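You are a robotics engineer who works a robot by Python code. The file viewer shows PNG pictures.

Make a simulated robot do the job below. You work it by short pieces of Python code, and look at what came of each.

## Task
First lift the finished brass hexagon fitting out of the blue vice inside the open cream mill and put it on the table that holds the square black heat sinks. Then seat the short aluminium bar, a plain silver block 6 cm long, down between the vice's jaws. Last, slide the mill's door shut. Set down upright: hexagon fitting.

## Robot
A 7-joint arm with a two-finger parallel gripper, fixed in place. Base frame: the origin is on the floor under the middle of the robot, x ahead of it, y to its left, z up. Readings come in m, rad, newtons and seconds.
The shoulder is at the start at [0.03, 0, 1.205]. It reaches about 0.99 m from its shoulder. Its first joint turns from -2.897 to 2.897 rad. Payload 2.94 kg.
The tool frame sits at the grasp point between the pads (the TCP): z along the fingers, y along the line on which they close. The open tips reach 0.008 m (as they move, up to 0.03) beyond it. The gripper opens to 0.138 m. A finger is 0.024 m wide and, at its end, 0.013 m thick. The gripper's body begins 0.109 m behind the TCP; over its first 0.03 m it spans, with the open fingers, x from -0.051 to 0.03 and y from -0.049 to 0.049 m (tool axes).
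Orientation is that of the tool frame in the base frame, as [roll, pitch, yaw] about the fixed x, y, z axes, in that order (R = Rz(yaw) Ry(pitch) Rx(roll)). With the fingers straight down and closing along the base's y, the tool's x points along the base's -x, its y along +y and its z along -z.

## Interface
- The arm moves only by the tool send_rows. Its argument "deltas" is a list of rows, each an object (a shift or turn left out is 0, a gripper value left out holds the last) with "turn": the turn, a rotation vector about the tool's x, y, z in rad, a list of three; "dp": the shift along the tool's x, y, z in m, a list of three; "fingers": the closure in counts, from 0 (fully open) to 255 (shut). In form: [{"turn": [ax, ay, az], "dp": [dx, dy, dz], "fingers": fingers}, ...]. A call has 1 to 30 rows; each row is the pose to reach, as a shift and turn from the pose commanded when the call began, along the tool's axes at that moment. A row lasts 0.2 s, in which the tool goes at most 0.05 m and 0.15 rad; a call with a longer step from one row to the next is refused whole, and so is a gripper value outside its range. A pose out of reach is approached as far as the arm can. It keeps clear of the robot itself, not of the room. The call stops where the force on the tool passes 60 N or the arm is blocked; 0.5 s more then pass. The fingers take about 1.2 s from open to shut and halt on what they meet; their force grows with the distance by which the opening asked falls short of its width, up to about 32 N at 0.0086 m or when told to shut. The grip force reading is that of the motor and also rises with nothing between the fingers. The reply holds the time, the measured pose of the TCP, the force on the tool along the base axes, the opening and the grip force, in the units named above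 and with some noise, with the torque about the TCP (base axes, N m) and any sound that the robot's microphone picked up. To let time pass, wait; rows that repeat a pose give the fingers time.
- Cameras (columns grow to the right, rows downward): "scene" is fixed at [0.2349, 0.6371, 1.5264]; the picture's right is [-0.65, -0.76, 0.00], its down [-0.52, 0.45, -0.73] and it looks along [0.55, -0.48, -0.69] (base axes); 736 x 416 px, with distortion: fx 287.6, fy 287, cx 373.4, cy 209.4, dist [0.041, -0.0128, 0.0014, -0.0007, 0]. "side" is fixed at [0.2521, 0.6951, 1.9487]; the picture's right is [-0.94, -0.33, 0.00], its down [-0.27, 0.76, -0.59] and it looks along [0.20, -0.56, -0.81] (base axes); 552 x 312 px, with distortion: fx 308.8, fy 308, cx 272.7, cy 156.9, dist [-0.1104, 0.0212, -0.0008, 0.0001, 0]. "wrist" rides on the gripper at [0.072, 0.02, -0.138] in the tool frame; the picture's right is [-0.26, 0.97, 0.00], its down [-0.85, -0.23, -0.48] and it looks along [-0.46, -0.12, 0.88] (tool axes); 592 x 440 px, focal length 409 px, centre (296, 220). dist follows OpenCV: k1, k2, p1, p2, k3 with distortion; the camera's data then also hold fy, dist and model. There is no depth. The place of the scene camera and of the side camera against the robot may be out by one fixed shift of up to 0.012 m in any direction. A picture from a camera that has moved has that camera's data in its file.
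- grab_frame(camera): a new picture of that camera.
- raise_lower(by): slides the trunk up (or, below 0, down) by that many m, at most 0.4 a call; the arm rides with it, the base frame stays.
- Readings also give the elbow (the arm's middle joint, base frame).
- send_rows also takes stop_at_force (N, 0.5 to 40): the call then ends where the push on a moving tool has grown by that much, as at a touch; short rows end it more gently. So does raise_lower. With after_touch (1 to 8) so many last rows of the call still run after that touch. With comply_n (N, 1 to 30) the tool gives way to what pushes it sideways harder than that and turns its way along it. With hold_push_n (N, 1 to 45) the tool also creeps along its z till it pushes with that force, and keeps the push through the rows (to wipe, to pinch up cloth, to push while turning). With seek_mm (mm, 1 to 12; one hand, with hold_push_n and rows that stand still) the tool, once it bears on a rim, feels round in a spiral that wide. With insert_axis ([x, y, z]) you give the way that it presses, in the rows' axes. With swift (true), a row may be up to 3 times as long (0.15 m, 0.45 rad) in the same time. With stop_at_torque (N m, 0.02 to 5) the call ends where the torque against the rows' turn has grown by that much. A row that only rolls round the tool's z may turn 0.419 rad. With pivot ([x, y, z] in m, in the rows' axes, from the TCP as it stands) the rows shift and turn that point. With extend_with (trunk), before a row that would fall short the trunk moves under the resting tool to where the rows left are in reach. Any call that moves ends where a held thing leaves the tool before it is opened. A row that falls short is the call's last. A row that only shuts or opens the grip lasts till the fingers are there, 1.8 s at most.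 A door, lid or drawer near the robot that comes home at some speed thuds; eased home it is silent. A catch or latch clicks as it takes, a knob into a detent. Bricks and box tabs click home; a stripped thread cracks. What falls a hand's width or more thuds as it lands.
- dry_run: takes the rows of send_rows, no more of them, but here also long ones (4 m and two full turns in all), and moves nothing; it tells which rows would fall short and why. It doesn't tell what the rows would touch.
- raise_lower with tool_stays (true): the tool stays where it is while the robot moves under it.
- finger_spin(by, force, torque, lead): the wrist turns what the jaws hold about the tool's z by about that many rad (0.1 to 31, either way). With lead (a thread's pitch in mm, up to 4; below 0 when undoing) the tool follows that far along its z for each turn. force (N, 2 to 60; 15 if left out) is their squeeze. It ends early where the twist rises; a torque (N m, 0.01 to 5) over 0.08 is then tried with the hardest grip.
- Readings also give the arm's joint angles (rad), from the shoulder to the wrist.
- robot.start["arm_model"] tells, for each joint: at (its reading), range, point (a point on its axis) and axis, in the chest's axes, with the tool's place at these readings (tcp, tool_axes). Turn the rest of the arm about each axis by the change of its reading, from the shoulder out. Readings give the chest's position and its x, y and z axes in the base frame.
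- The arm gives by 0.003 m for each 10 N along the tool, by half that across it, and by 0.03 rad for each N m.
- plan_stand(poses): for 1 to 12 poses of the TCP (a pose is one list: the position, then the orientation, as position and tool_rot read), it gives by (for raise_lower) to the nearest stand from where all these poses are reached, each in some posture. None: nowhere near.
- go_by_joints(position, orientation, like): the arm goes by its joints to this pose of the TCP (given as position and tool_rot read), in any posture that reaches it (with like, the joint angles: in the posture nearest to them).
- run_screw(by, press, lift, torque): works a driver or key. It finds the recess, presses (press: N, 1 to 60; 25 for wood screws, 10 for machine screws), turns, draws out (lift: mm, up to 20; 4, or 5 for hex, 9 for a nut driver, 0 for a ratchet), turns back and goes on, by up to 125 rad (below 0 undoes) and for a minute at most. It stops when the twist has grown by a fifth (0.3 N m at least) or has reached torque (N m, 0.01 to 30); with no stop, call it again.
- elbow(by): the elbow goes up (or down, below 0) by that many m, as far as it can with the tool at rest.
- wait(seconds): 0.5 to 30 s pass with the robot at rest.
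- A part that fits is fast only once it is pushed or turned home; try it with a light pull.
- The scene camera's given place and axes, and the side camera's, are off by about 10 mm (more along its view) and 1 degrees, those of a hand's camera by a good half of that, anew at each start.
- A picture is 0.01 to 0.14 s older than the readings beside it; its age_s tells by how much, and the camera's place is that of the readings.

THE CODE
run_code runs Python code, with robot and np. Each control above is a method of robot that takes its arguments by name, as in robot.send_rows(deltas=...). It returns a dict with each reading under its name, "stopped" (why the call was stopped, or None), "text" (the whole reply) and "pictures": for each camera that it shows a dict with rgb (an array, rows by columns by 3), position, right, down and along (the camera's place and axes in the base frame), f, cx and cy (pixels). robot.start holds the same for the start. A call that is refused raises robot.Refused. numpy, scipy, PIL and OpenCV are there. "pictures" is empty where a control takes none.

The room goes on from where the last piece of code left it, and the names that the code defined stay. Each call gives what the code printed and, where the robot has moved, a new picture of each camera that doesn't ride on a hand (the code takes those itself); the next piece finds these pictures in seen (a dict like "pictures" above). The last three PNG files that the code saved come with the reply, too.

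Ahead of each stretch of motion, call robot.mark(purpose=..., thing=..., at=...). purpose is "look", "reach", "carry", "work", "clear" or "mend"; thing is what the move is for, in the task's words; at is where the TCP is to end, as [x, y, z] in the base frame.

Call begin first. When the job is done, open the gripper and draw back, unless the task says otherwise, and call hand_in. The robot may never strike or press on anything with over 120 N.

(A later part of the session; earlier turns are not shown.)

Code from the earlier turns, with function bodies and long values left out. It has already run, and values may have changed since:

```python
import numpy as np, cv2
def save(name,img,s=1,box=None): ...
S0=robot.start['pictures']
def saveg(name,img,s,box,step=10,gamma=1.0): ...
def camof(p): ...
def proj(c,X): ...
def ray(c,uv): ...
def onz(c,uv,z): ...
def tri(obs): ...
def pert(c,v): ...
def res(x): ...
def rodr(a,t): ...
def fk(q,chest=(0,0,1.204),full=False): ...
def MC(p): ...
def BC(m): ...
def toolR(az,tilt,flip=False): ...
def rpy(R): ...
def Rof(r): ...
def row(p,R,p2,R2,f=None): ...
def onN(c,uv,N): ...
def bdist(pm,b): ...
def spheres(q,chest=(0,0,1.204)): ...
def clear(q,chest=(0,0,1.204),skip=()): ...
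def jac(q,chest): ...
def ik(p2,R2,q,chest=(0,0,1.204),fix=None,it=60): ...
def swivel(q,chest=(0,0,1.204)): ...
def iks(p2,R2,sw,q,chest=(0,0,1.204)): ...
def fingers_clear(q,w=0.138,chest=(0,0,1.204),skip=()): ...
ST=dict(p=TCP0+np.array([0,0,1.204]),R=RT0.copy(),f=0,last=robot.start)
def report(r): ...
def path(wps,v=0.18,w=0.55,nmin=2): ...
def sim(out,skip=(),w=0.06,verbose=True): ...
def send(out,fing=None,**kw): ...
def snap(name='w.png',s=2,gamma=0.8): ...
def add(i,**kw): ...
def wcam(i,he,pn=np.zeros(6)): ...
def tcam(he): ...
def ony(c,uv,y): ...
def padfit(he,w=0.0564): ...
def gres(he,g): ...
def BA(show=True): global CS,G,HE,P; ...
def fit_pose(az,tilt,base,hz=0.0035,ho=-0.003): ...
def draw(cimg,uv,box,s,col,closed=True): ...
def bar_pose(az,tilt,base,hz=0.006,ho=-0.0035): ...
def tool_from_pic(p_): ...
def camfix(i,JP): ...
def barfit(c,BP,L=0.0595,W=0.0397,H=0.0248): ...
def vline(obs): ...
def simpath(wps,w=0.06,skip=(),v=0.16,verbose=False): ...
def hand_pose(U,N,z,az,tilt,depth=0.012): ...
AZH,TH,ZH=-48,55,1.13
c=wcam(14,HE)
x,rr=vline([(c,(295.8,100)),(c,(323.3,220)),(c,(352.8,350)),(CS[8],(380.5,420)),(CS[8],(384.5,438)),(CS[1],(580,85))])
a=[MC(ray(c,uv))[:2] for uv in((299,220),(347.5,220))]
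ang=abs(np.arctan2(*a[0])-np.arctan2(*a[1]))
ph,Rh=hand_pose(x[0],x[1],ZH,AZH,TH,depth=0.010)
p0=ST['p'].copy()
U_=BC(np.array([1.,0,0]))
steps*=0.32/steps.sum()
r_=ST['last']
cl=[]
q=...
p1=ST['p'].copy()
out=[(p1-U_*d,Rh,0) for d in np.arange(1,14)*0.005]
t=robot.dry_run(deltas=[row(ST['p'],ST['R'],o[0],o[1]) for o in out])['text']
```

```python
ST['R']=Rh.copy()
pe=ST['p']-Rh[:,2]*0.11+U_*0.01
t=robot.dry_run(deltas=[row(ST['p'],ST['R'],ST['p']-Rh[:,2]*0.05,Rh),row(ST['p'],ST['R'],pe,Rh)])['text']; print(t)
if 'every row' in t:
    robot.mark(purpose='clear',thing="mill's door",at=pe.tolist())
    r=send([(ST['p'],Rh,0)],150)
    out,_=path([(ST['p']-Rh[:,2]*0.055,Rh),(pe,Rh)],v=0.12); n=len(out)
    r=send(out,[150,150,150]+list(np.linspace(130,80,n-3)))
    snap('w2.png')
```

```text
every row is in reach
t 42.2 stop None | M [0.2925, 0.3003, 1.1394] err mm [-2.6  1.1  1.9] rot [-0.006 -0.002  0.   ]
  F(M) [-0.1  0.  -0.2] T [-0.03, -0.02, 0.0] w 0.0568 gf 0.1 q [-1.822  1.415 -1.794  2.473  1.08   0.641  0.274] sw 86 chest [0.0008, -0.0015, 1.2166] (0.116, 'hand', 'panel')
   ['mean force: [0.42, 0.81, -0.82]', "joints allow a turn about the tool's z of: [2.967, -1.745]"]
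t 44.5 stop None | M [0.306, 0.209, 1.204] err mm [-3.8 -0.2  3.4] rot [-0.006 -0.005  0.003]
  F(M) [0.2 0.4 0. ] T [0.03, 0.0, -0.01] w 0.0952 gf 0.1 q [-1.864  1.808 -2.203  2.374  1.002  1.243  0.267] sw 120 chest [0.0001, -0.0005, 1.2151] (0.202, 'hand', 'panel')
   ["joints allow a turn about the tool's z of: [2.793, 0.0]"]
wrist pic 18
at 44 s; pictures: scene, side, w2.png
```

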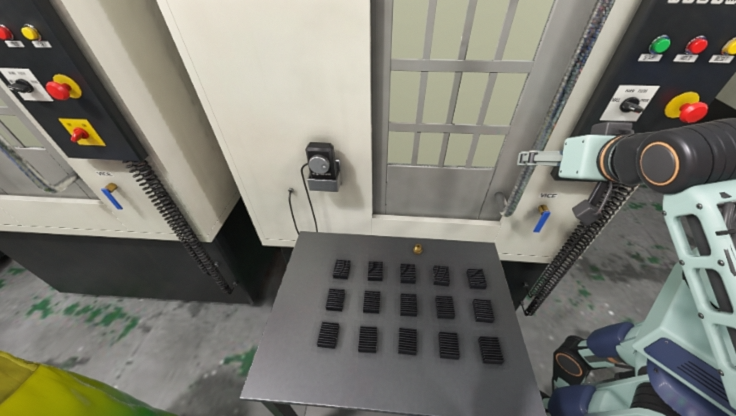

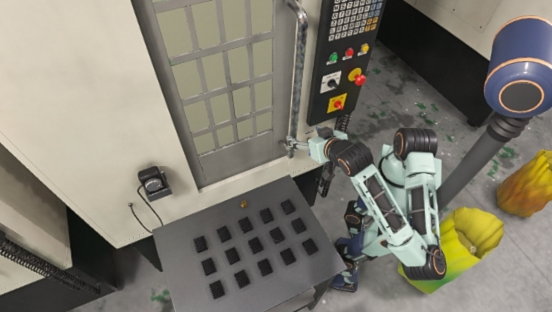

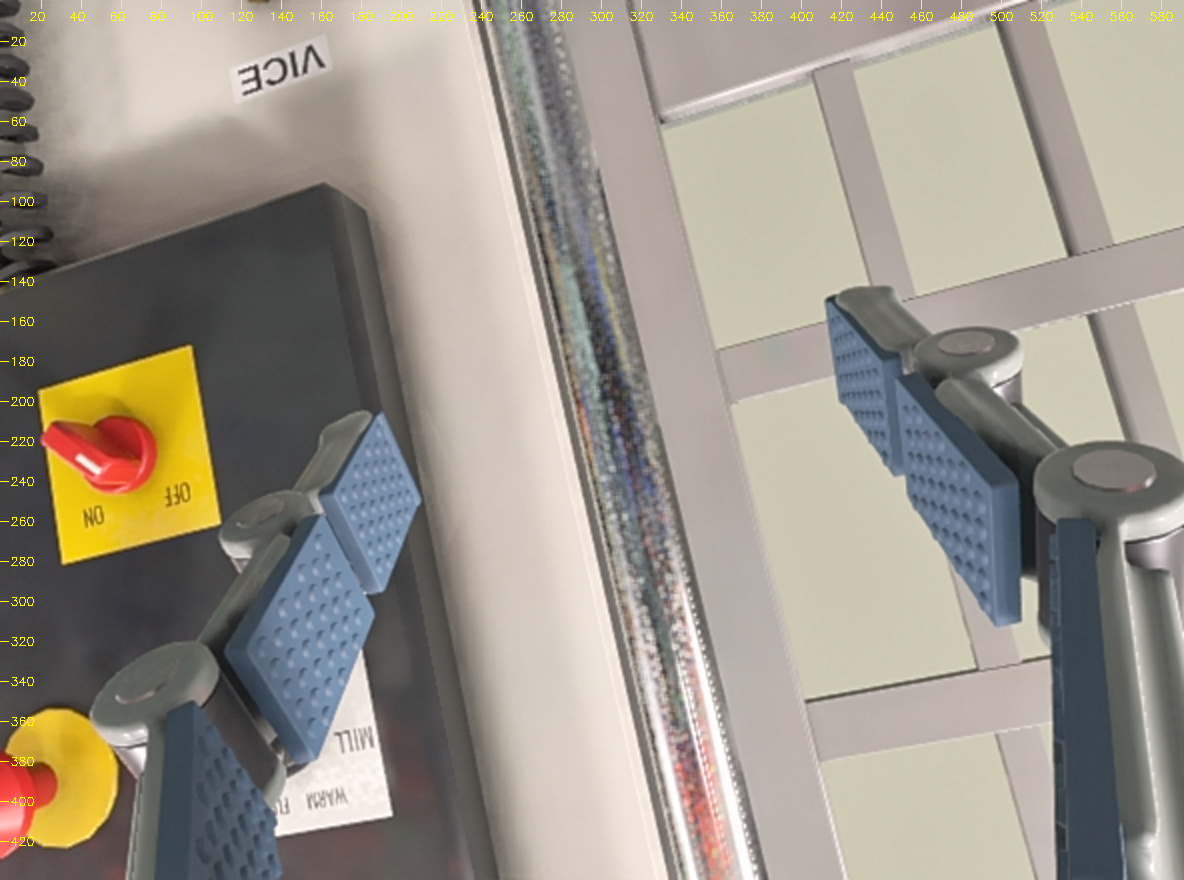

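```python
a=S0['scene']['rgb']; b=seen['scene']['rgb']
box=(290,170,580,380)
save('a.png',np.hstack([a[box[1]:box[3],box[0]:box[2]],b[box[1]:box[3],box[0]:box[2]]]),2.5)
a=S0['side']['rgb']; b=seen['side']['rgb']; box=(220,20,390,230)
save('b.png',np.hstack([a[box[1]:box[3],box[0]:box[2]],b[box[1]:box[3],box[0]:box[2]]]),4)
c=wcam(18,HE); print('handle U',MC(onN(c,(310.5,200),0.3075)))
```

```text
handle U [0.298 0.307 1.178]
at 44 s; pictures: a.png, b.png
```

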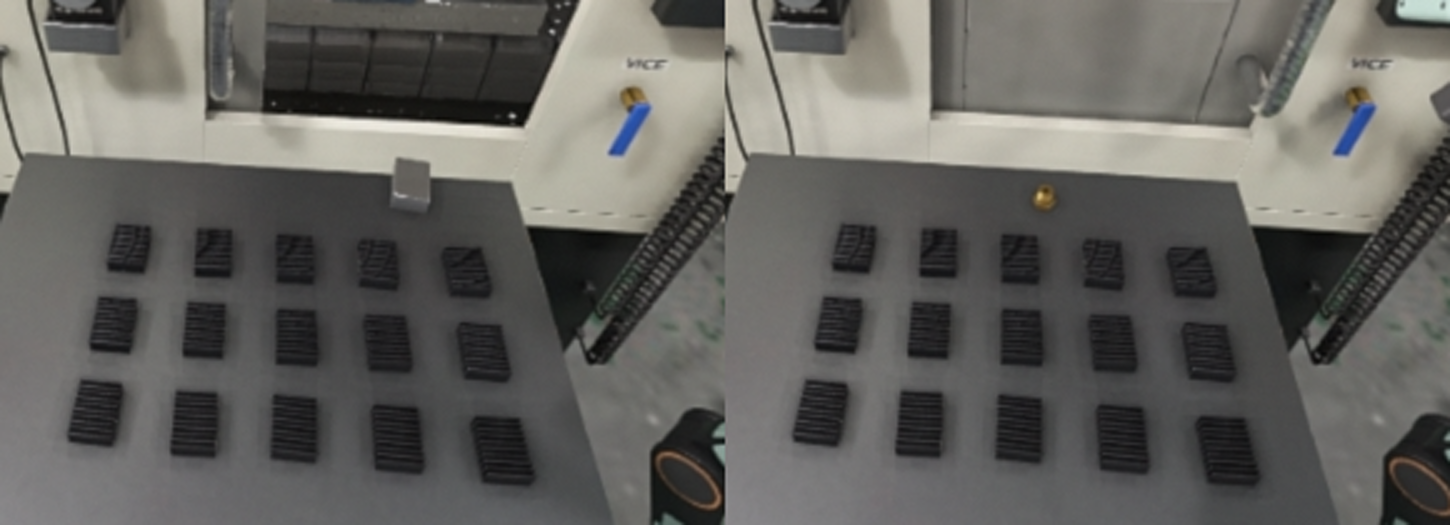

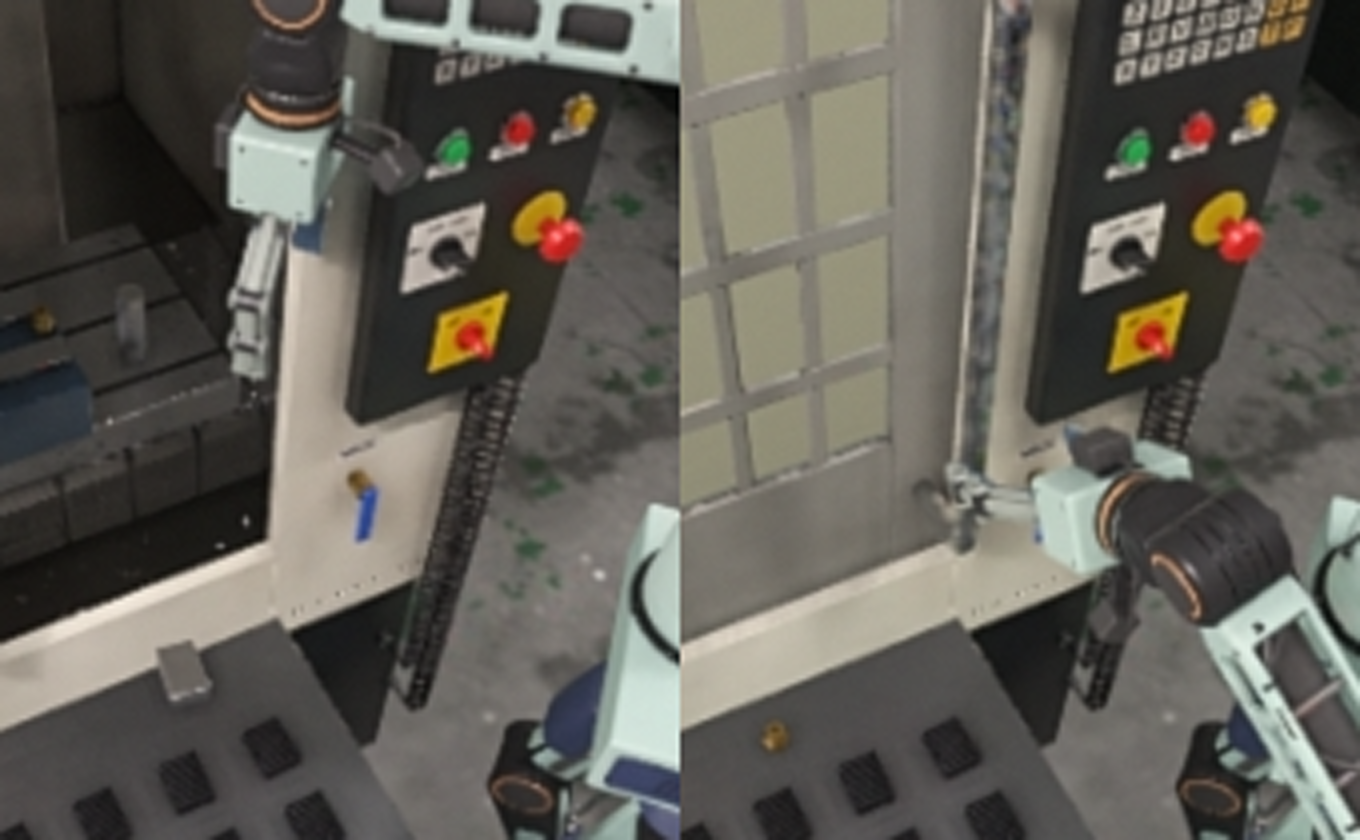

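Request:
hand_in()

```text
Handed in.
```

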